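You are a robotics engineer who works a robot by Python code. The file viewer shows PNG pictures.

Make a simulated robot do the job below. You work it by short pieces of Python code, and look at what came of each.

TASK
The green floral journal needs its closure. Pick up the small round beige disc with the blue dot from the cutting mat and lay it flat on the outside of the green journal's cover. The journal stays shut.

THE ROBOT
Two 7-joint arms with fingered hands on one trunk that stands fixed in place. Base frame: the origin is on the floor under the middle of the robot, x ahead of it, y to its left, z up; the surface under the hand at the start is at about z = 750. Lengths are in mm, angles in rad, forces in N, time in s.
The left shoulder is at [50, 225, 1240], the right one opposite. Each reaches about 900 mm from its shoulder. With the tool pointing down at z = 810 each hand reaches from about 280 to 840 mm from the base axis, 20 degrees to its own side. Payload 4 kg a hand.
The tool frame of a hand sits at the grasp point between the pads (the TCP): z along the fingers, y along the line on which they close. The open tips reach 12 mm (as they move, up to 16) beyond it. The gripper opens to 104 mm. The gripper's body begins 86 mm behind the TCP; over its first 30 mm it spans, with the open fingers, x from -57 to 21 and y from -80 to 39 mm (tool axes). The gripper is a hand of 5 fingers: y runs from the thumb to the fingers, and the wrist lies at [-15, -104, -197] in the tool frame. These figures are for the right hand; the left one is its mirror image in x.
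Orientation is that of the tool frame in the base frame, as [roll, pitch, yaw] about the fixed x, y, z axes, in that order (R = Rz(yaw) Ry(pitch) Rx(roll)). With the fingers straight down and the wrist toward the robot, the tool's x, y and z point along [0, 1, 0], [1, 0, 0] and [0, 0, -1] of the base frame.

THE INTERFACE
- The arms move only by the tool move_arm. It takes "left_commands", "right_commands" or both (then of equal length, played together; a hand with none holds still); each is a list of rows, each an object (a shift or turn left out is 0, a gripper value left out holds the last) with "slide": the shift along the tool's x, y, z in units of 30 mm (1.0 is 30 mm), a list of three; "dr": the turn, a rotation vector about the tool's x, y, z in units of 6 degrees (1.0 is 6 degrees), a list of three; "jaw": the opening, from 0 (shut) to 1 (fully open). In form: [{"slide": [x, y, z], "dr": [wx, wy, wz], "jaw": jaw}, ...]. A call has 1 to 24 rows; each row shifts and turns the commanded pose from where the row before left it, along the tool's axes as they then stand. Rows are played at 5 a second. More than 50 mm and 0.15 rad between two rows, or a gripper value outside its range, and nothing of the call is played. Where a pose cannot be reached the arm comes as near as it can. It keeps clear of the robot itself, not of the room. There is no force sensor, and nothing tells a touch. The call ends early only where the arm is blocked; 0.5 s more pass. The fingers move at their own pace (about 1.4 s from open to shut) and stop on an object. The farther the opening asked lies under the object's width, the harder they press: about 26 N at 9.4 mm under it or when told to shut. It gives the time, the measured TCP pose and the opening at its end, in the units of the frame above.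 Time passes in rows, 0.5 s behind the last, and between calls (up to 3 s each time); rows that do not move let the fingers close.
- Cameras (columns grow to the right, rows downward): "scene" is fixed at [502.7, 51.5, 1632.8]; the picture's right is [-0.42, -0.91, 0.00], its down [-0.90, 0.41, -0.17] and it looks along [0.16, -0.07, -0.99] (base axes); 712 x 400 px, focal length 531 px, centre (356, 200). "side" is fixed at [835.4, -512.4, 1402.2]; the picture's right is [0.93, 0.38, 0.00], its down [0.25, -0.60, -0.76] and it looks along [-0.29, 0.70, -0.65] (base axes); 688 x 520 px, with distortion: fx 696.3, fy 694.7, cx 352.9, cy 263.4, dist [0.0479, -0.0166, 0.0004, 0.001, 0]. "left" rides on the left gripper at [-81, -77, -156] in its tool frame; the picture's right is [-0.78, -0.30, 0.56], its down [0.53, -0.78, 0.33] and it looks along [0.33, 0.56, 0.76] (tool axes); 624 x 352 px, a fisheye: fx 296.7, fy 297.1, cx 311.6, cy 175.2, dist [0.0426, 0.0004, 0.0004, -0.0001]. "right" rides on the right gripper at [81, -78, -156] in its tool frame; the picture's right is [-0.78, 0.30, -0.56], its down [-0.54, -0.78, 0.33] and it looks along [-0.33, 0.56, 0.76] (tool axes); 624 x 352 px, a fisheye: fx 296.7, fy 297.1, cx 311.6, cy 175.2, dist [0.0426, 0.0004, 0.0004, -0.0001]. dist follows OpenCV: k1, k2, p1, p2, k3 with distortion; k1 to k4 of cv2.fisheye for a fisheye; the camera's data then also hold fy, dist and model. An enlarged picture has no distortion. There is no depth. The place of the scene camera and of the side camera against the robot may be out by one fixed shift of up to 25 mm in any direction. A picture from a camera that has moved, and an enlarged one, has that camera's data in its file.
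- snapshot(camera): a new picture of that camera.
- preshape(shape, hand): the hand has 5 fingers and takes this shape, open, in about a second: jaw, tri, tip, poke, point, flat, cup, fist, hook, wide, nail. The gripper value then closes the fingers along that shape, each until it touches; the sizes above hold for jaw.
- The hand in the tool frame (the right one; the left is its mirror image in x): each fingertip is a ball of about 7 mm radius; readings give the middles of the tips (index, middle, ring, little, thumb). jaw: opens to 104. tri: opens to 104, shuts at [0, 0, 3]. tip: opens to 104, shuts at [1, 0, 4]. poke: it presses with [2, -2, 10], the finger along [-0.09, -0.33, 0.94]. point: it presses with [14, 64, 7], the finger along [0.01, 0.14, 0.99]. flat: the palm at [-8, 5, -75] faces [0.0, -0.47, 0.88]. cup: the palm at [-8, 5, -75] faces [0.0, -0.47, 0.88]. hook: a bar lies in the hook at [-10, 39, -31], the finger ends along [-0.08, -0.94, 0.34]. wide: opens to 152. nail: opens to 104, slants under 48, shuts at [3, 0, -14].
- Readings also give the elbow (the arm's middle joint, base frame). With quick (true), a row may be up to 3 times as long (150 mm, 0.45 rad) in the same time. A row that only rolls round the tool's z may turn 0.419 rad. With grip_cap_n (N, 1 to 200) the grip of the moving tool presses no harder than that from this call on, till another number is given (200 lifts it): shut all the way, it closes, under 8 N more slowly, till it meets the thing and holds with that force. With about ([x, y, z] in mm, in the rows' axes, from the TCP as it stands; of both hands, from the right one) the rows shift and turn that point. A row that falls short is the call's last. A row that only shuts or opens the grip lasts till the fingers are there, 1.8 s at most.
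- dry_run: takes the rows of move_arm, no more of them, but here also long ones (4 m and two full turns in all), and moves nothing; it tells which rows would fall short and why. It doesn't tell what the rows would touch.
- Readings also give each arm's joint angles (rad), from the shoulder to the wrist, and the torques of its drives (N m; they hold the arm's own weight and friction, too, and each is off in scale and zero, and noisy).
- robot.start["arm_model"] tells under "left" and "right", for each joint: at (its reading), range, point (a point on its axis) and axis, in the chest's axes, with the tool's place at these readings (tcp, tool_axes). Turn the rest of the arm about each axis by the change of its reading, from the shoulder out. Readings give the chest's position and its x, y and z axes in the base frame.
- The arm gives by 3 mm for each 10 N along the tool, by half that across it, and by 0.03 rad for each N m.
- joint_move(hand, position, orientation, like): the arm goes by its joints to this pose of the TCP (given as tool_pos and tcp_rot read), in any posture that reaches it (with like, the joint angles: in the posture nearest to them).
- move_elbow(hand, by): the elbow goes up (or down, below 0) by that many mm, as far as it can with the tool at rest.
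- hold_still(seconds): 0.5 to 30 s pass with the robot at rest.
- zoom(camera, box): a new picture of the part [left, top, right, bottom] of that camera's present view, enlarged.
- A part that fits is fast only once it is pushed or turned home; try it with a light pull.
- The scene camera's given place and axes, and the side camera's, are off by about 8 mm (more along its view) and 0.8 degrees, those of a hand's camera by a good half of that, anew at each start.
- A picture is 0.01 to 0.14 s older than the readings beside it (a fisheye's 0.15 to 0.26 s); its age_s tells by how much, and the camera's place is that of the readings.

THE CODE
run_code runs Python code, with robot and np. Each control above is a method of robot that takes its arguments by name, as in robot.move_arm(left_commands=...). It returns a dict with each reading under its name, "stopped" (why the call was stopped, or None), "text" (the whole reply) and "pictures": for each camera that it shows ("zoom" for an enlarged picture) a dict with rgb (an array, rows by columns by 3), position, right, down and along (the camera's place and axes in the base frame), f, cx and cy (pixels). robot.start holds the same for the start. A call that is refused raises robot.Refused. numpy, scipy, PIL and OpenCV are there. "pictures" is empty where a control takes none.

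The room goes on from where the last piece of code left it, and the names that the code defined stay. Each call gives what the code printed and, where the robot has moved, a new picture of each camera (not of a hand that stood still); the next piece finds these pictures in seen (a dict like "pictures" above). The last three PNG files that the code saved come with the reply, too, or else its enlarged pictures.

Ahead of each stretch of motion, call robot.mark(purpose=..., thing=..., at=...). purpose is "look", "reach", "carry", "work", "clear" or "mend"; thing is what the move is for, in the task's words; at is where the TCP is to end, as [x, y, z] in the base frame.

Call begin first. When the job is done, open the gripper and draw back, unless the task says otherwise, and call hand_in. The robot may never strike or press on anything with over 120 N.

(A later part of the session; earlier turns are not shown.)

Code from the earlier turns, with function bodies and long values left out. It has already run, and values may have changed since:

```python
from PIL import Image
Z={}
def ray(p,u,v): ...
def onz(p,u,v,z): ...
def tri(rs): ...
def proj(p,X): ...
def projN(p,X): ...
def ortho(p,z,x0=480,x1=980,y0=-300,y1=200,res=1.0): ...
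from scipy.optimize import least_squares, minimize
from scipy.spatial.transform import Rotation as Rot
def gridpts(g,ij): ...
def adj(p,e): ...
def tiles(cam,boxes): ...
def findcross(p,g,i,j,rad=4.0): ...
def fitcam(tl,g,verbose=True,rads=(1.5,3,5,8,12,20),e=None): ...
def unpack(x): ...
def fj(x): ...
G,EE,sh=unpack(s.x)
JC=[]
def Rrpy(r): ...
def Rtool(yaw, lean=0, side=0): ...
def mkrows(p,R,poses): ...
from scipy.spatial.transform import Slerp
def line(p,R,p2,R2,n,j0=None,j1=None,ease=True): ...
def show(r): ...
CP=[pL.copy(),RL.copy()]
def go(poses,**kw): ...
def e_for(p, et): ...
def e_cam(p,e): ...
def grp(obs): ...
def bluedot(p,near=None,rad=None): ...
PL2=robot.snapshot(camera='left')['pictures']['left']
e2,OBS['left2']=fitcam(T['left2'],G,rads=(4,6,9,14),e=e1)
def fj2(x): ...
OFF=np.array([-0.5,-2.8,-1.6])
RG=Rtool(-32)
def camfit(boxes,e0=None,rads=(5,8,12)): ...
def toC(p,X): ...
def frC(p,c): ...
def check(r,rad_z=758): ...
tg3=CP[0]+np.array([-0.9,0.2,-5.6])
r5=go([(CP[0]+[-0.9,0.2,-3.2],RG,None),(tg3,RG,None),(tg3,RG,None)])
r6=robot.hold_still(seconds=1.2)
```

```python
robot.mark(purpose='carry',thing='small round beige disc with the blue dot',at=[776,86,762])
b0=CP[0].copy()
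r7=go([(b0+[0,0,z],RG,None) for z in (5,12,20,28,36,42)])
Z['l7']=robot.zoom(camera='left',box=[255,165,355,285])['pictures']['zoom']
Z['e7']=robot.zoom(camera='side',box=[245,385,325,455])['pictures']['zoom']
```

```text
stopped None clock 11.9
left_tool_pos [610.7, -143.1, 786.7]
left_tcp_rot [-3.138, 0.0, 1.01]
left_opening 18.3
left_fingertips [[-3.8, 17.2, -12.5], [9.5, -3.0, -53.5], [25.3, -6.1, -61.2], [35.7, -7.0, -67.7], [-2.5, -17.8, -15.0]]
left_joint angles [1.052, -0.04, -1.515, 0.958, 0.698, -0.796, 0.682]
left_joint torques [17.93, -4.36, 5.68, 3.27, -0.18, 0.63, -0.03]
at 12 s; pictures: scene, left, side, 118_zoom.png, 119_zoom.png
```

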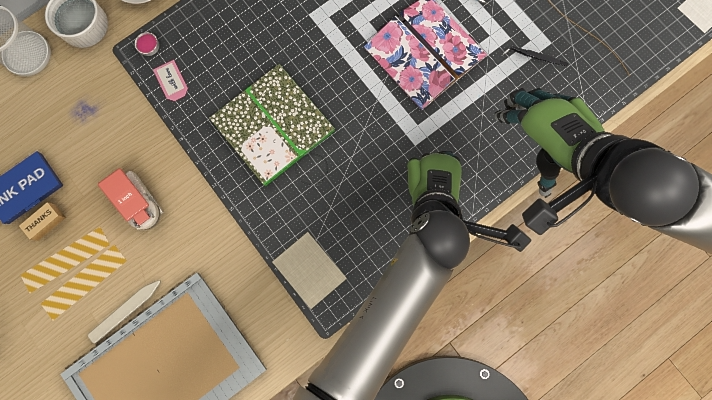

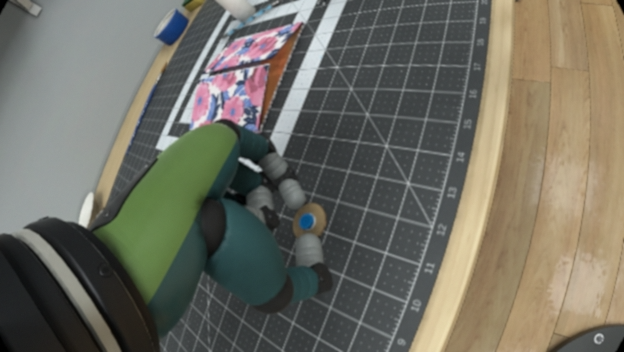

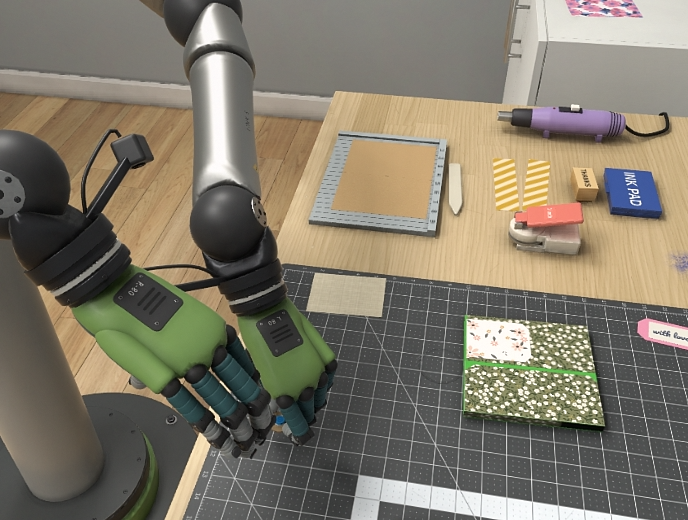

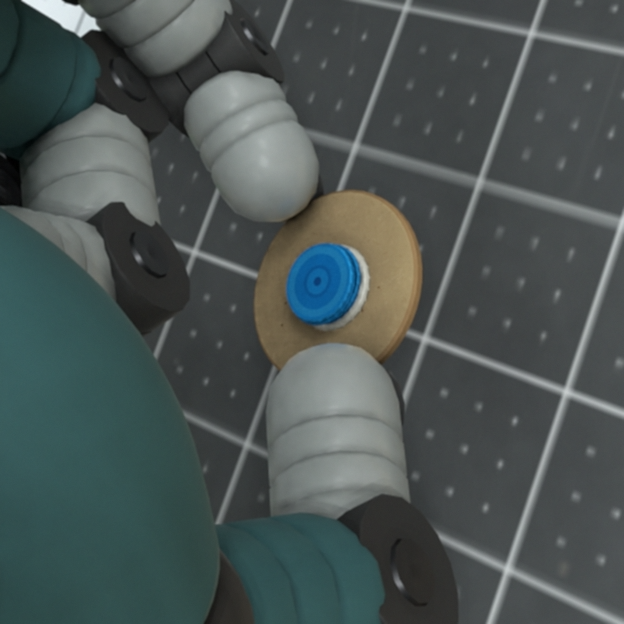

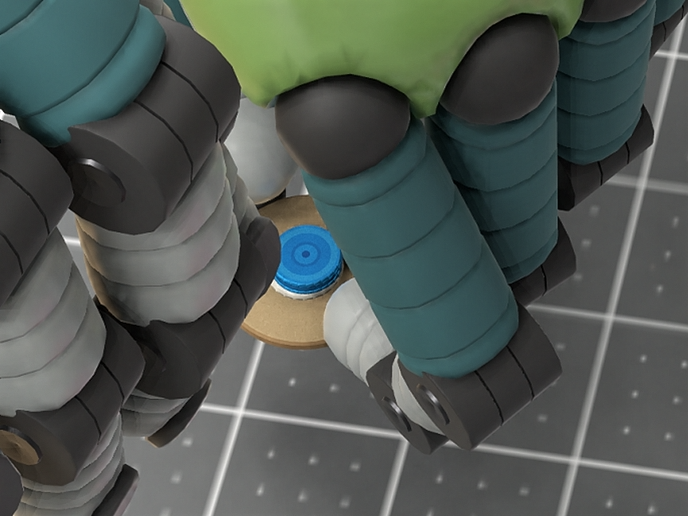

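```python
R7=Rrpy(r7['left_tcp_rot']);p7=np.array(r7['left_tool_pos'])
L7=adj(Z['l7'],e_for(Z['l7'],e_cam(PL2,e2)))
X,res=tri([ray(L7,317,281),ray(adj(Z['e7'],EE['side']),305,254)])
kn=R7.T@(X+OFF-p7);print(X,res,'knob top in tool',kn)
cd=np.array([-3.5,0,-7.5])   # underside centre of the disc, tool frame
u=(JC[0]-JC[3]+JC[1]-JC[2]);u[2]=0;u/=np.linalg.norm(u);v=np.array([-u[1],u[0],0])
Tm=JC[3]+28*u-35*v;Tm[2]=766.2;print('target (mat frame)',Tm)
Tr=Tm+OFF+[-0.8,0.8,0]
RP=Rtool(-5,12)
pf=Tr+[0,0,4.0]-RP@cd;print('final TCP',pf)
pa=pf+[0,0,6]
start=CP[0].copy()
n=12;sl=Slerp([0,1],Rot.from_matrix([RG,RP]));po=[]
zs=[789,792,795,797,798,798,797,795,791,785,778,773]
for k in range(1,n+1):
    t=k/n;s_=0.2*t+0.8*(3*t*t-2*t**3)
    q=start+(pa-start)*s_;q[2]=zs[k-1];po.append((q,sl(s_).as_matrix(),None))
po+=[(pa,RP,None),(pa,RP,None)]
print(pa,[round(float(np.linalg.norm(r['slide'])*30)) for r in mkrows(CP[0],CP[1],po)])
dr=robot.dry_run(left_commands=mkrows(CP[0],CP[1],po+[(pf+[2,0,-2],RP,None)]))['text'];print(dr)
if dr.startswith('every row') and np.linalg.norm(kn-[-3.5,0,-12])<4:
    robot.mark(purpose='carry',thing='small round beige disc with the blue dot',at=[float(a) for a in pf])
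    r8=go(po)
    Z['l8']=robot.zoom(camera='left',box=[235,145,385,305])['pictures']['zoom']
    Z['e8']=robot.zoom(camera='side',box=[440,300,540,375])['pictures']['zoom']
```

```text
[ 608.7  -142.34  797.63] [np.float64(0.8), np.float64(0.8)] knob top in tool [-3.05 -1.06 -9.32]
target (mat frame) [778.25  84.9  766.2 ]
final TCP [778.81  86.25 761.26]
[778.81  86.25 767.26] [10, 17, 24, 28, 31, 33, 33, 31, 28, 24, 19, 10, 6, 0]
every row is in reach
left fingertips at the last pose, as now bent (base frame): [[796.0, 81.0, 776.0], [770.0, 95.0, 812.0], [767.0, 112.0, 818.0], [765.0, 123.0, 824.0], [762.0, 85.0, 771.0]]
stopped None clock 15.1
left_tool_pos [780.3, 86.0, 767.6]
left_tcp_rot [2.934, -0.002, 1.478]
left_opening 18.4
left_fingertips [[-2.9, 15.2, -13.0], [9.5, -3.0, -53.5], [25.3, -6.1, -61.2], [35.7, -7.0, -67.7], [-2.5, -17.8, -15.0]]
left_joint angles [1.051, 0.052, -1.353, 0.464, 0.532, -0.445, 0.812]
left_joint torques [21.06, -0.67, 3.82, 3.01, -0.16, 0.77, -0.06]
at 15 s; pictures: scene, left, side, 123_zoom.png, 124_zoom.png
```

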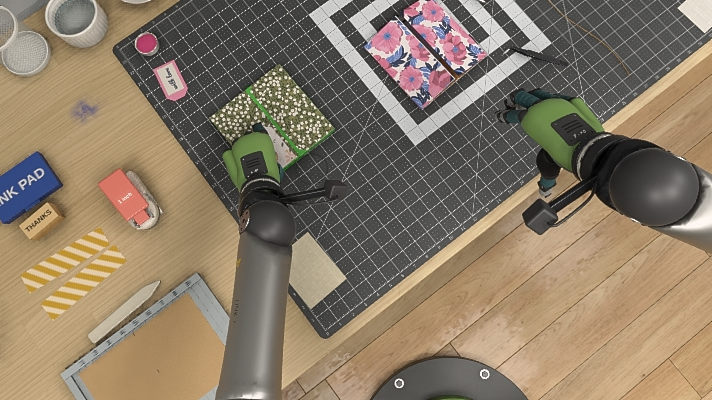

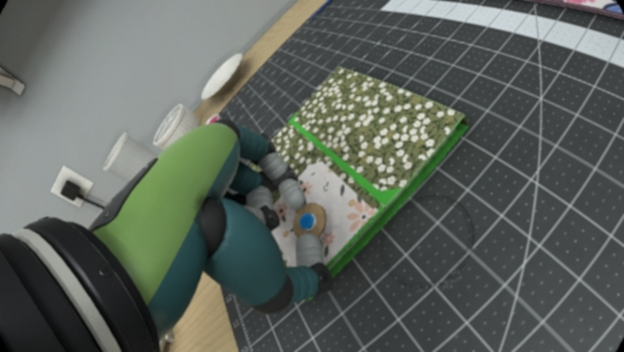

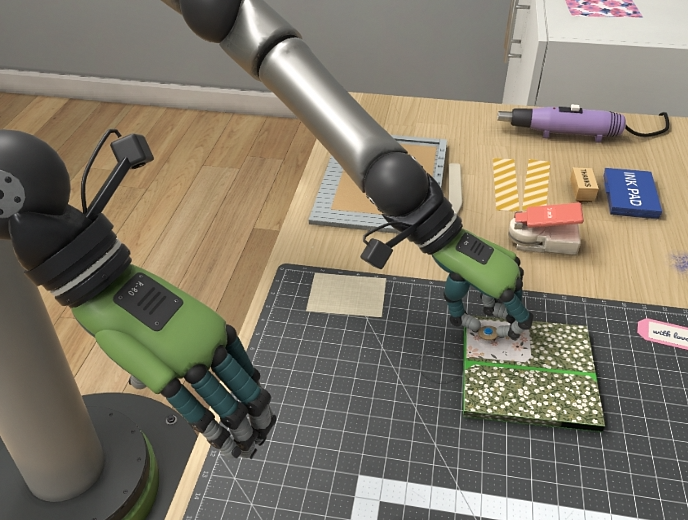

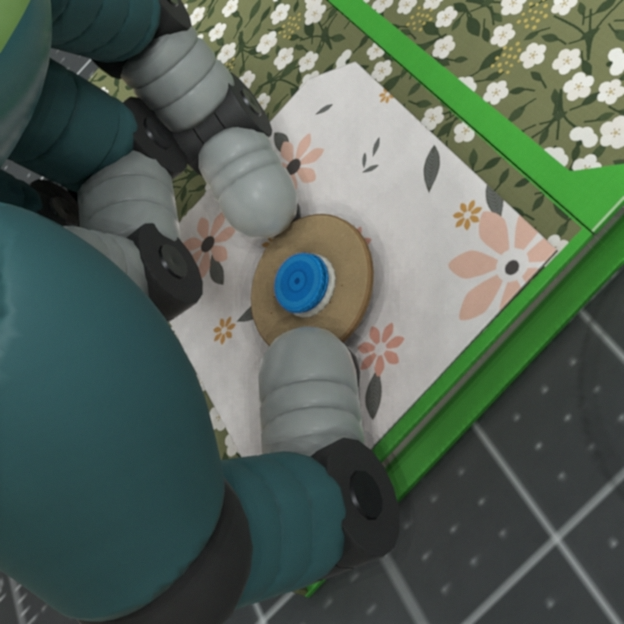

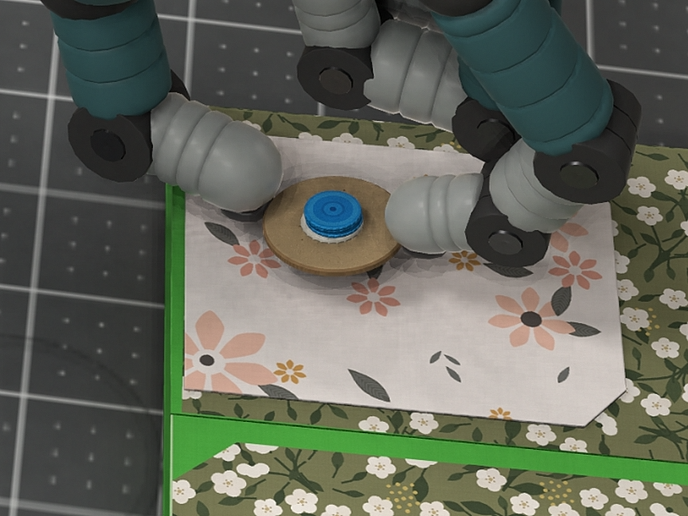

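```python
e8,e80=camfit([(x,y,x+110,y+110) for x,y in[(400,150),(470,30),(480,130),(360,230),(470,230)]],rads=(8,12,16))
print('pred',e80[:3],np.degrees(e80[3:]))
L8=adj(Z['l8'],e8);E8=adj(Z['e8'],EE['side'])
print('knob',tri([ray(L8,297,281),ray(E8,332.5,208.5)]))
print('thumb tip',tri([ray(L8,310,376),ray(E8,238,167)]))
print('index tip',tri([ray(L8,256,197),ray(E8,422,214)]))
print('thumb knuckle',tri([ray(L8,367,495),ray(E8,108,146)]))
for a,b in(((512,268),(207,360)),((293,165),(530,318)),((381,349),(253,259))): print('flower',tri([ray(L8,*a),ray(E8,*b)]))
# tilt of the plate from its outline in both views
rim=[(L8,[(330,214),(360,230),(373,270),(365,305),(252,300),(258,268),(305,217)]),(E8,[(263,222),(280,255),(330,271),(375,263),(330,177),(295,184),(370,184)])]
def fr(x):
    c=x[:3];n=np.array([x[3],x[4],1.]);n/=np.linalg.norm(n);o_=[]
    for p,pp in rim:
        for a in pp:
            o,d=ray(p,*a);X=o+d*((c-o)@n)/(d@n);o_.append(np.linalg.norm(X-c)-12.6)
    return o_
q=least_squares(fr,[779,85,775,-0.2,0]);print(q.x[:3],np.degrees(np.arctan(q.x[3:])),np.abs(q.fun).max())
```

```text
Traceback (most recent call last):
  File "code24", line 2, in <module>
    e8,e80=camfit([(x,y,x+110,y+110) for x,y in[(400,150),(470,30),(480,130),(360,230),(470,230)]],rads=(8,12,16))
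           ~~~~~~^^^^^^^^^^^^^^^^^^^^^^^^^^^^^^^^^^^^^^^^^^^^^^^^^^^^^^^^^^^^^^^^^^^^^^^^^^^^^^^^^^^^^^^^^^^^^^^^^
  File "code17", line 5, in camfit
    return fitcam(tl,G,rads=rads,e=e0)[0],e0
           ~~~~~~^^^^^^^^^^^^^^^^^^^^^
  File "code6", line 51, in fitcam
    r=s.fun[:-6].reshape(-1,2);ok=np.linalg.norm(r,axis=1)<2.5
      ^
UnboundLocalError: cannot access local variable 's' where it is not associated with a value
at 15 s; pictures: 128_zoom.png, 129_zoom.png, 130_zoom.png
```

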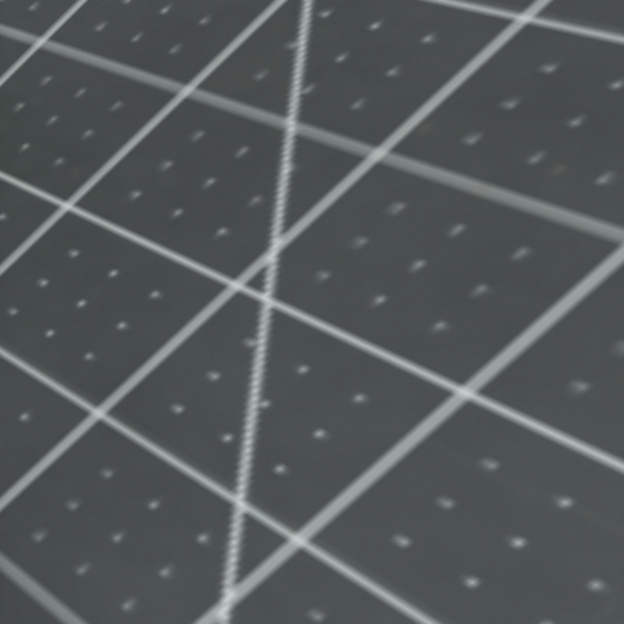

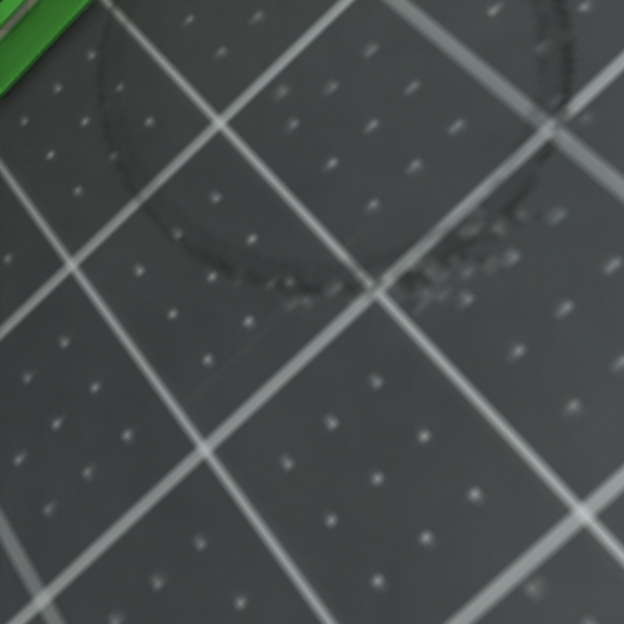

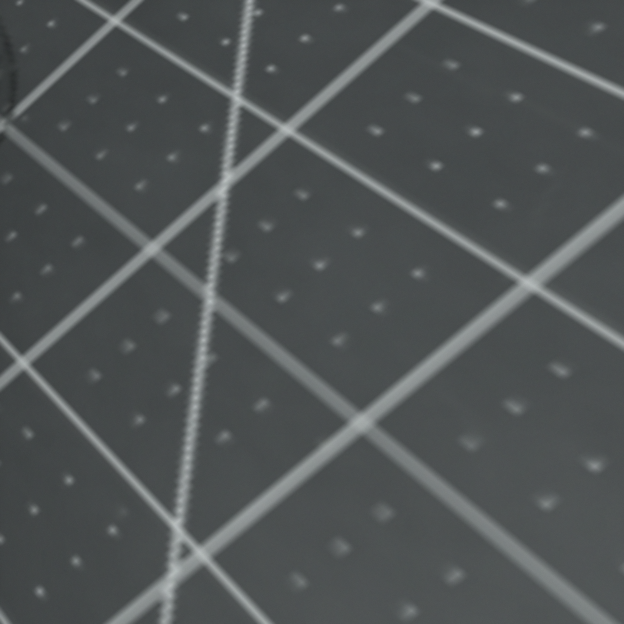

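```python
e80=e_for(Z['l8'],e_cam(PL2,e2))
L8=adj(Z['l8'],e80);E8=adj(Z['e8'],EE['side'])
for a,b in(((512,268),(207,360)),((293,165),(530,318)),((381,349),(253,259))): print('flower',onz(L8,*a,766.2),onz(E8,*b,766.2),tri([ray(L8,*a),ray(E8,*b)]))
print(Z['l8']['position'],Z['l8']['along'],seen['left']['position'])
print(G,len(G))
print('knob',tri([ray(L8,297,281),ray(E8,332.5,208.5)]))
print('thumb tip',tri([ray(L8,310,376),ray(E8,238,167)]))
print('index tip',tri([ray(L8,256,197),ray(E8,422,214)]))
print('thumb knuckle',tri([ray(L8,367,495),ray(E8,108,146)]))
```

```text
flower [762.61  55.31 766.2 ] [764.21  51.57 766.2 ] (array([764.17,  55.46, 763.03]), [np.float64(0.9), np.float64(0.9)])
flower [813.92  86.26 766.2 ] [814.73  82.99 766.2 ] (array([814.9 ,  86.11, 764.37]), [np.float64(1.0), np.float64(1.0)])
flower [764.29  81.83 766.2 ] [765.58  78.2  766.2 ] (array([765.54,  82.15, 763.39]), [np.float64(1.0), np.float64(1.0)])
[664.9  15.5 904.5] [ 0.73  0.27 -0.63] [664.9  15.5 904.5]
[597.36 -40.07 753.76   0.22  25.29] 5
knob (array([777.19,  86.46, 777.03]), [np.float64(0.9), np.float64(0.9)])
thumb tip (array([758.95,  89.3 , 777.48]), [np.float64(0.7), np.float64(0.7)])
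index tip (array([792.91,  85.39, 783.51]), [np.float64(1.3), np.float64(1.3)])
thumb knuckle (array([735.87,  85.88, 777.25]), [np.float64(0.8), np.float64(0.8)])
at 15 s; pictures: none, as the robot has not moved
```

```python
e8,_=camfit([(x,y,x+120,y+120) for x,y in[(400,150),(470,30),(480,130),(360,220),(470,220),(360,0)]],e0=e80+np.array([1.2,-3.6,0,0,0,0]),rads=(8,12,16))
L8=adj(Z['l8'],e8)
print('knob',tri([ray(L8,297,281),ray(E8,332.5,208.5)]))
print('thumb tip',tri([ray(L8,310,376),ray(E8,238,167)]))
print('index tip',tri([ray(L8,256,197),ray(E8,422,214)]))
print('thumb knuckle',tri([ray(L8,367,495),ray(E8,108,146)]))
for a,b in(((512,268),(207,360)),((293,165),(530,318)),((381,349),(253,259))): print('flower',tri([ray(L8,*a),ray(E8,*b)]))
rim=[(L8,[(330,214),(360,230),(373,270),(365,305),(252,300),(258,268),(305,217)]),(E8,[(263,222),(280,255),(330,271),(375,263),(330,177),(295,184),(370,184)])]
def fr(x):
    c=x[:3];n=np.array([x[3],x[4],1.]);n/=np.linalg.norm(n);o_=[]
    for p,pp in rim:
        for a in pp:
            o,d=ray(p,*a);X=o+d*((c-o)@n)/(d@n);o_.append(np.linalg.norm(X-c)-12.6)
    return o_
q=least_squares(fr,[779,85,775,-0.2,0]);print(q.x[:3],np.degrees(np.arctan(q.x[3:])),np.abs(q.fun).max())
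Image.fromarray(robot.zoom(camera='side',box=[458,310,518,355])['pictures']['zoom']['rgb']).save('e8.png')
```

```text
39 36 rms 0.8583479916843719 [-3.6  -2.    2.18] [-0.16  0.02  0.01]
knob (array([777.23,  82.62, 779.51]), [np.float64(0.1), np.float64(0.1)])
thumb tip (array([759.07,  85.29, 780.12]), [np.float64(0.4), np.float64(0.4)])
index tip (array([792.9 ,  81.7 , 785.78]), [np.float64(0.3), np.float64(0.3)])
thumb knuckle (array([736.1 ,  81.59, 780.27]), [np.float64(0.2), np.float64(0.2)])
flower (array([764.16,  51.64, 766.04]), [np.float64(0.1), np.float64(0.1)])
flower (array([814.75,  82.5 , 766.71]), [np.float64(0.0), np.float64(0.0)])
flower (array([765.58,  78.16, 766.23]), [np.float64(0.0), np.float64(0.0)])
[777.77  82.04 776.41] [-8.92  2.05] 0.48693978873967225
at 15 s; pictures: e8.png
```

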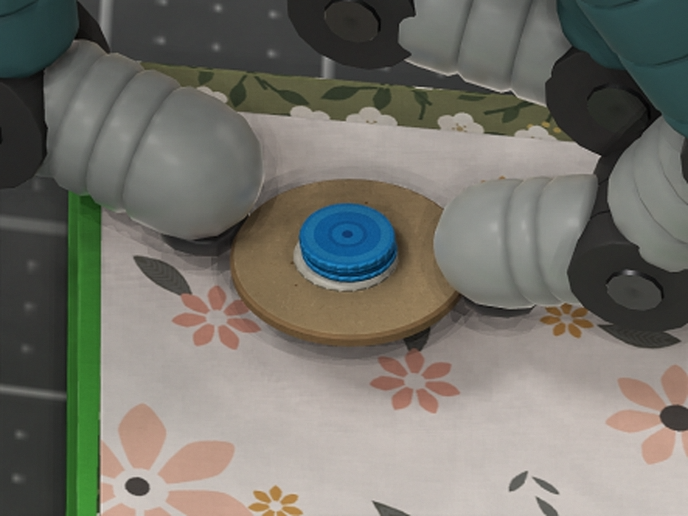

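```python
b0=CP[0].copy()
r9=go([(b0+[0.3,0,-2.8],RP,None),(b0+[0.5,0,-4.8],RP,None),(b0+[0.5,0,-4.8],RP,None),(b0+[0.5,0,-4.8],RP,None)])
robot.mark(purpose='clear',thing='small round beige disc with the blue dot',at=[740,95,860])
b1=CP[0].copy()
r10=go([(b1+[0,0,0.3],RP,24/104),(b1+[0,0,0.8],RP,30/104),(b1+[0,0,1.4],RP,36/104),(b1+[0,0,1.4],RP,36/104)])
Z['l10']=robot.zoom(camera='left',box=[235,145,385,305])['pictures']['zoom']
Z['e10']=robot.zoom(camera='side',box=[448,305,528,365])['pictures']['zoom']
```

```text
stopped None clock 16.0
left_tool_pos [781.3, 86.5, 764.0]
left_tcp_rot [2.934, -0.002, 1.479]
left_opening 18.4
left_fingertips [[-2.9, 15.2, -13.0], [9.5, -3.0, -53.5], [25.3, -6.1, -61.2], [35.7, -7.0, -67.7], [-2.5, -17.8, -15.0]]
left_joint angles [1.051, 0.026, -1.349, 0.41, 0.555, -0.417, 0.782]
left_joint torques [20.61, -1.28, 3.28, 2.83, -0.33, 0.57, 0.12]
stopped None clock 17.8
left_tool_pos [781.7, 86.0, 765.7]
left_tcp_rot [2.934, -0.002, 1.479]
left_opening 36.0
left_fingertips [[-1.6, 25.3, -13.7], [9.3, -5.1, -47.5], [25.2, -7.3, -55.0], [35.5, -8.6, -61.8], [-0.2, -27.3, -15.2]]
left_joint angles [1.051, 0.031, -1.349, 0.419, 0.55, -0.422, 0.787]
left_joint torques [21.79, -1.66, 3.11, 3.12, -0.27, 0.74, 0.0]
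at 18 s; pictures: scene, left, side, 140_zoom.png, 141_zoom.png
```

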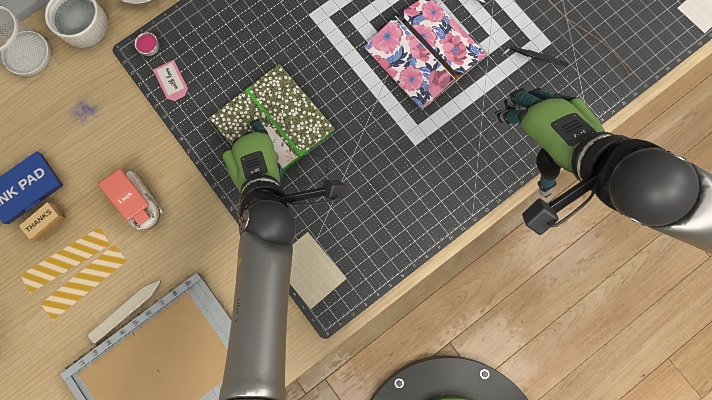

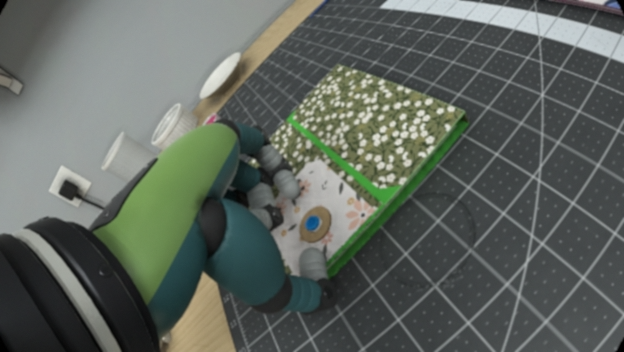

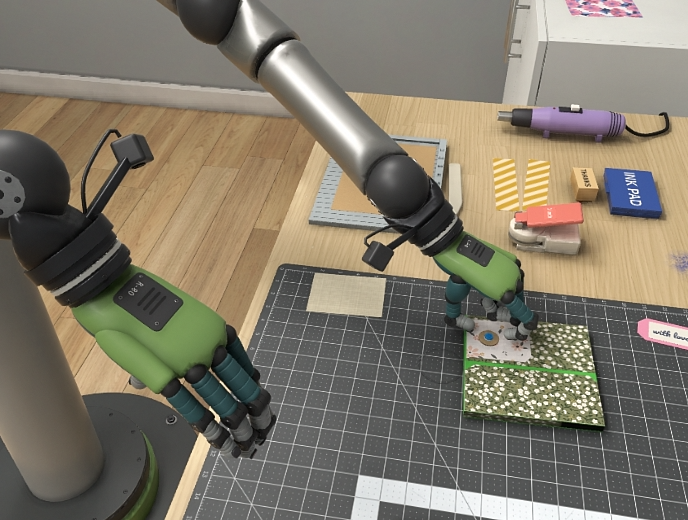

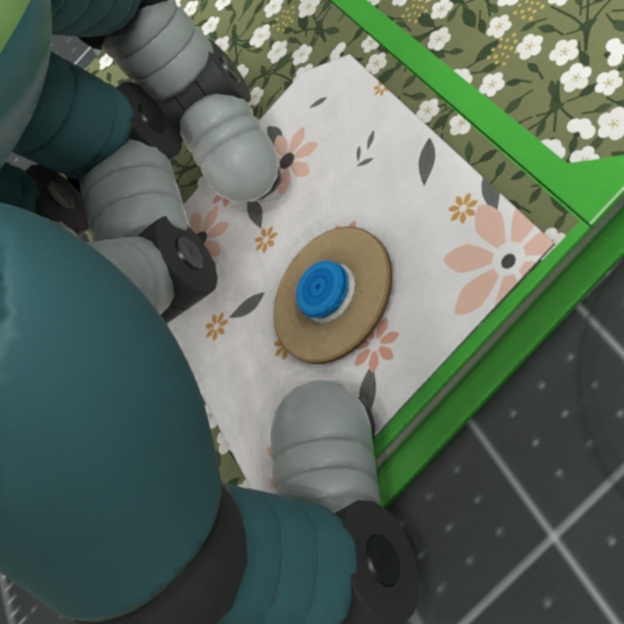

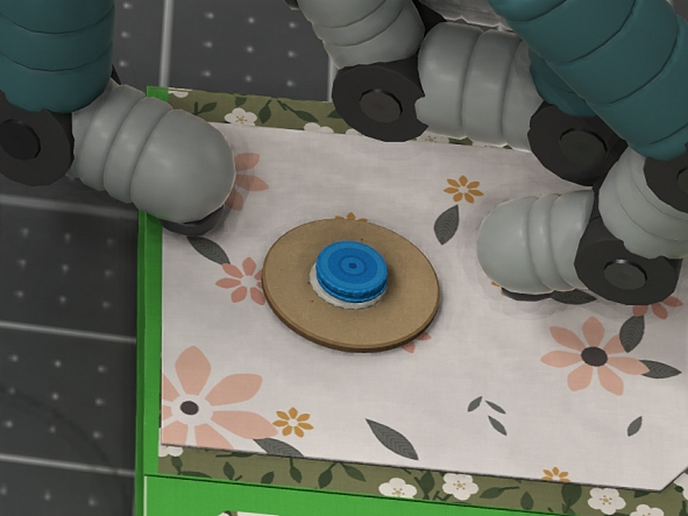

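```python
b2=CP[0].copy()
end=np.array([690,150,905.]);RE=Rtool(-2,4)
robot.mark(purpose='clear',thing='green floral journal',at=end.tolist())
sl=Slerp([0,1],Rot.from_matrix([RP,RE]))
way=[((0,0,7),0,36),((-1,0,22),0,36),((-7,3,44),.1,40),((-20,12,70),.28,56),((-40,27,96),.5,76),((-62,44,118),.75,94),((-80,58,134),.93,104)]
po=[(b2+d,sl(s_).as_matrix(),j/104) for d,s_,j in way]+[(end,RE,1.0),(end,RE,1.0)]
r11=go(po)
Z['s11']=robot.zoom(camera='scene',box=[190,55,360,195])['pictures']['zoom']
Z['e11']=robot.zoom(camera='side',box=[440,295,630,445])['pictures']['zoom']
Z['e12']=robot.zoom(camera='side',box=[458,313,518,363])['pictures']['zoom']
```

```text
stopped None clock 20.0
left_tool_pos [692.3, 149.6, 906.2]
left_tcp_rot [3.067, -0.001, 1.534]
left_opening 97.8
left_fingertips [[0.7, 57.1, 3.0], [9.3, -5.1, -47.5], [25.2, -7.3, -55.0], [35.5, -8.6, -61.8], [-0.3, -59.7, 2.0]]
left_joint angles [1.166, 0.56, -1.353, 1.4, 0.667, -1.03, 0.955]
left_joint torques [19.53, 1.32, 8.29, 2.22, -0.54, 0.52, 0.1]
at 21 s; pictures: scene, left, side, 144_zoom.png, 145_zoom.png, 146_zoom.png
```

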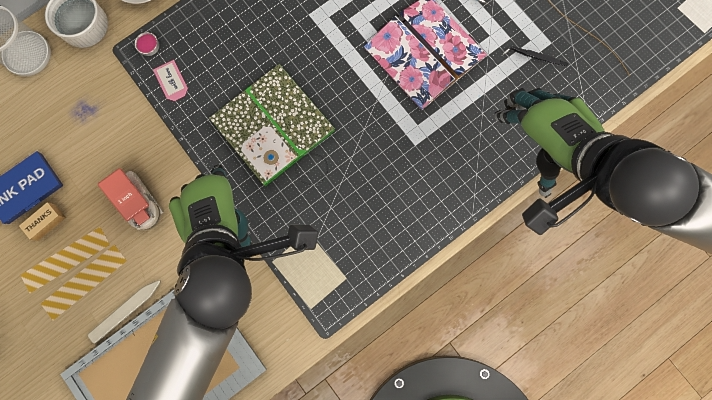

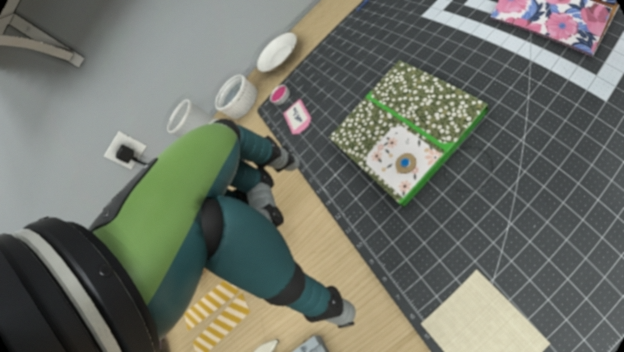

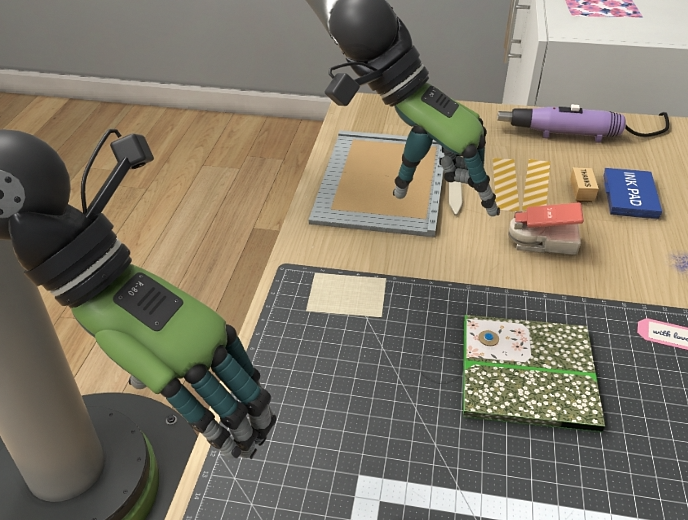

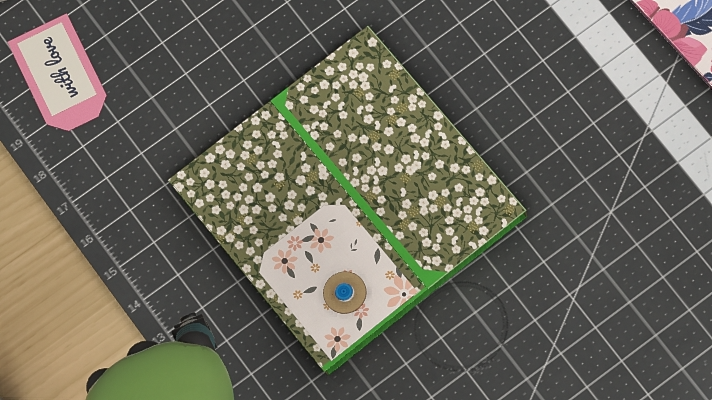

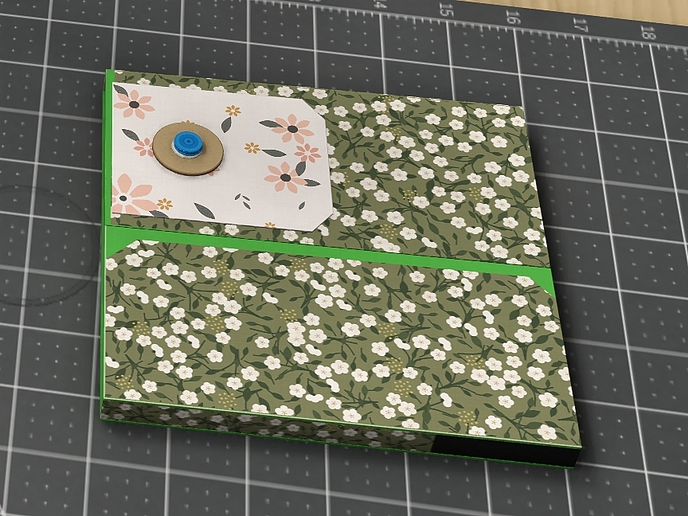

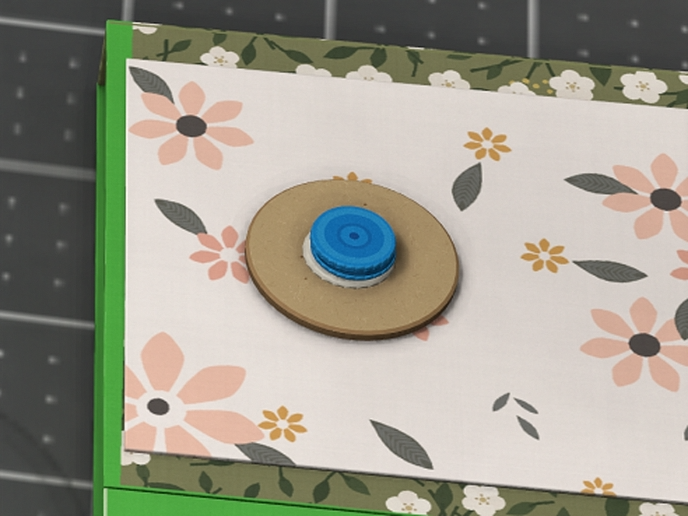

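Request:
hand_in()

```text
Handed in.
```

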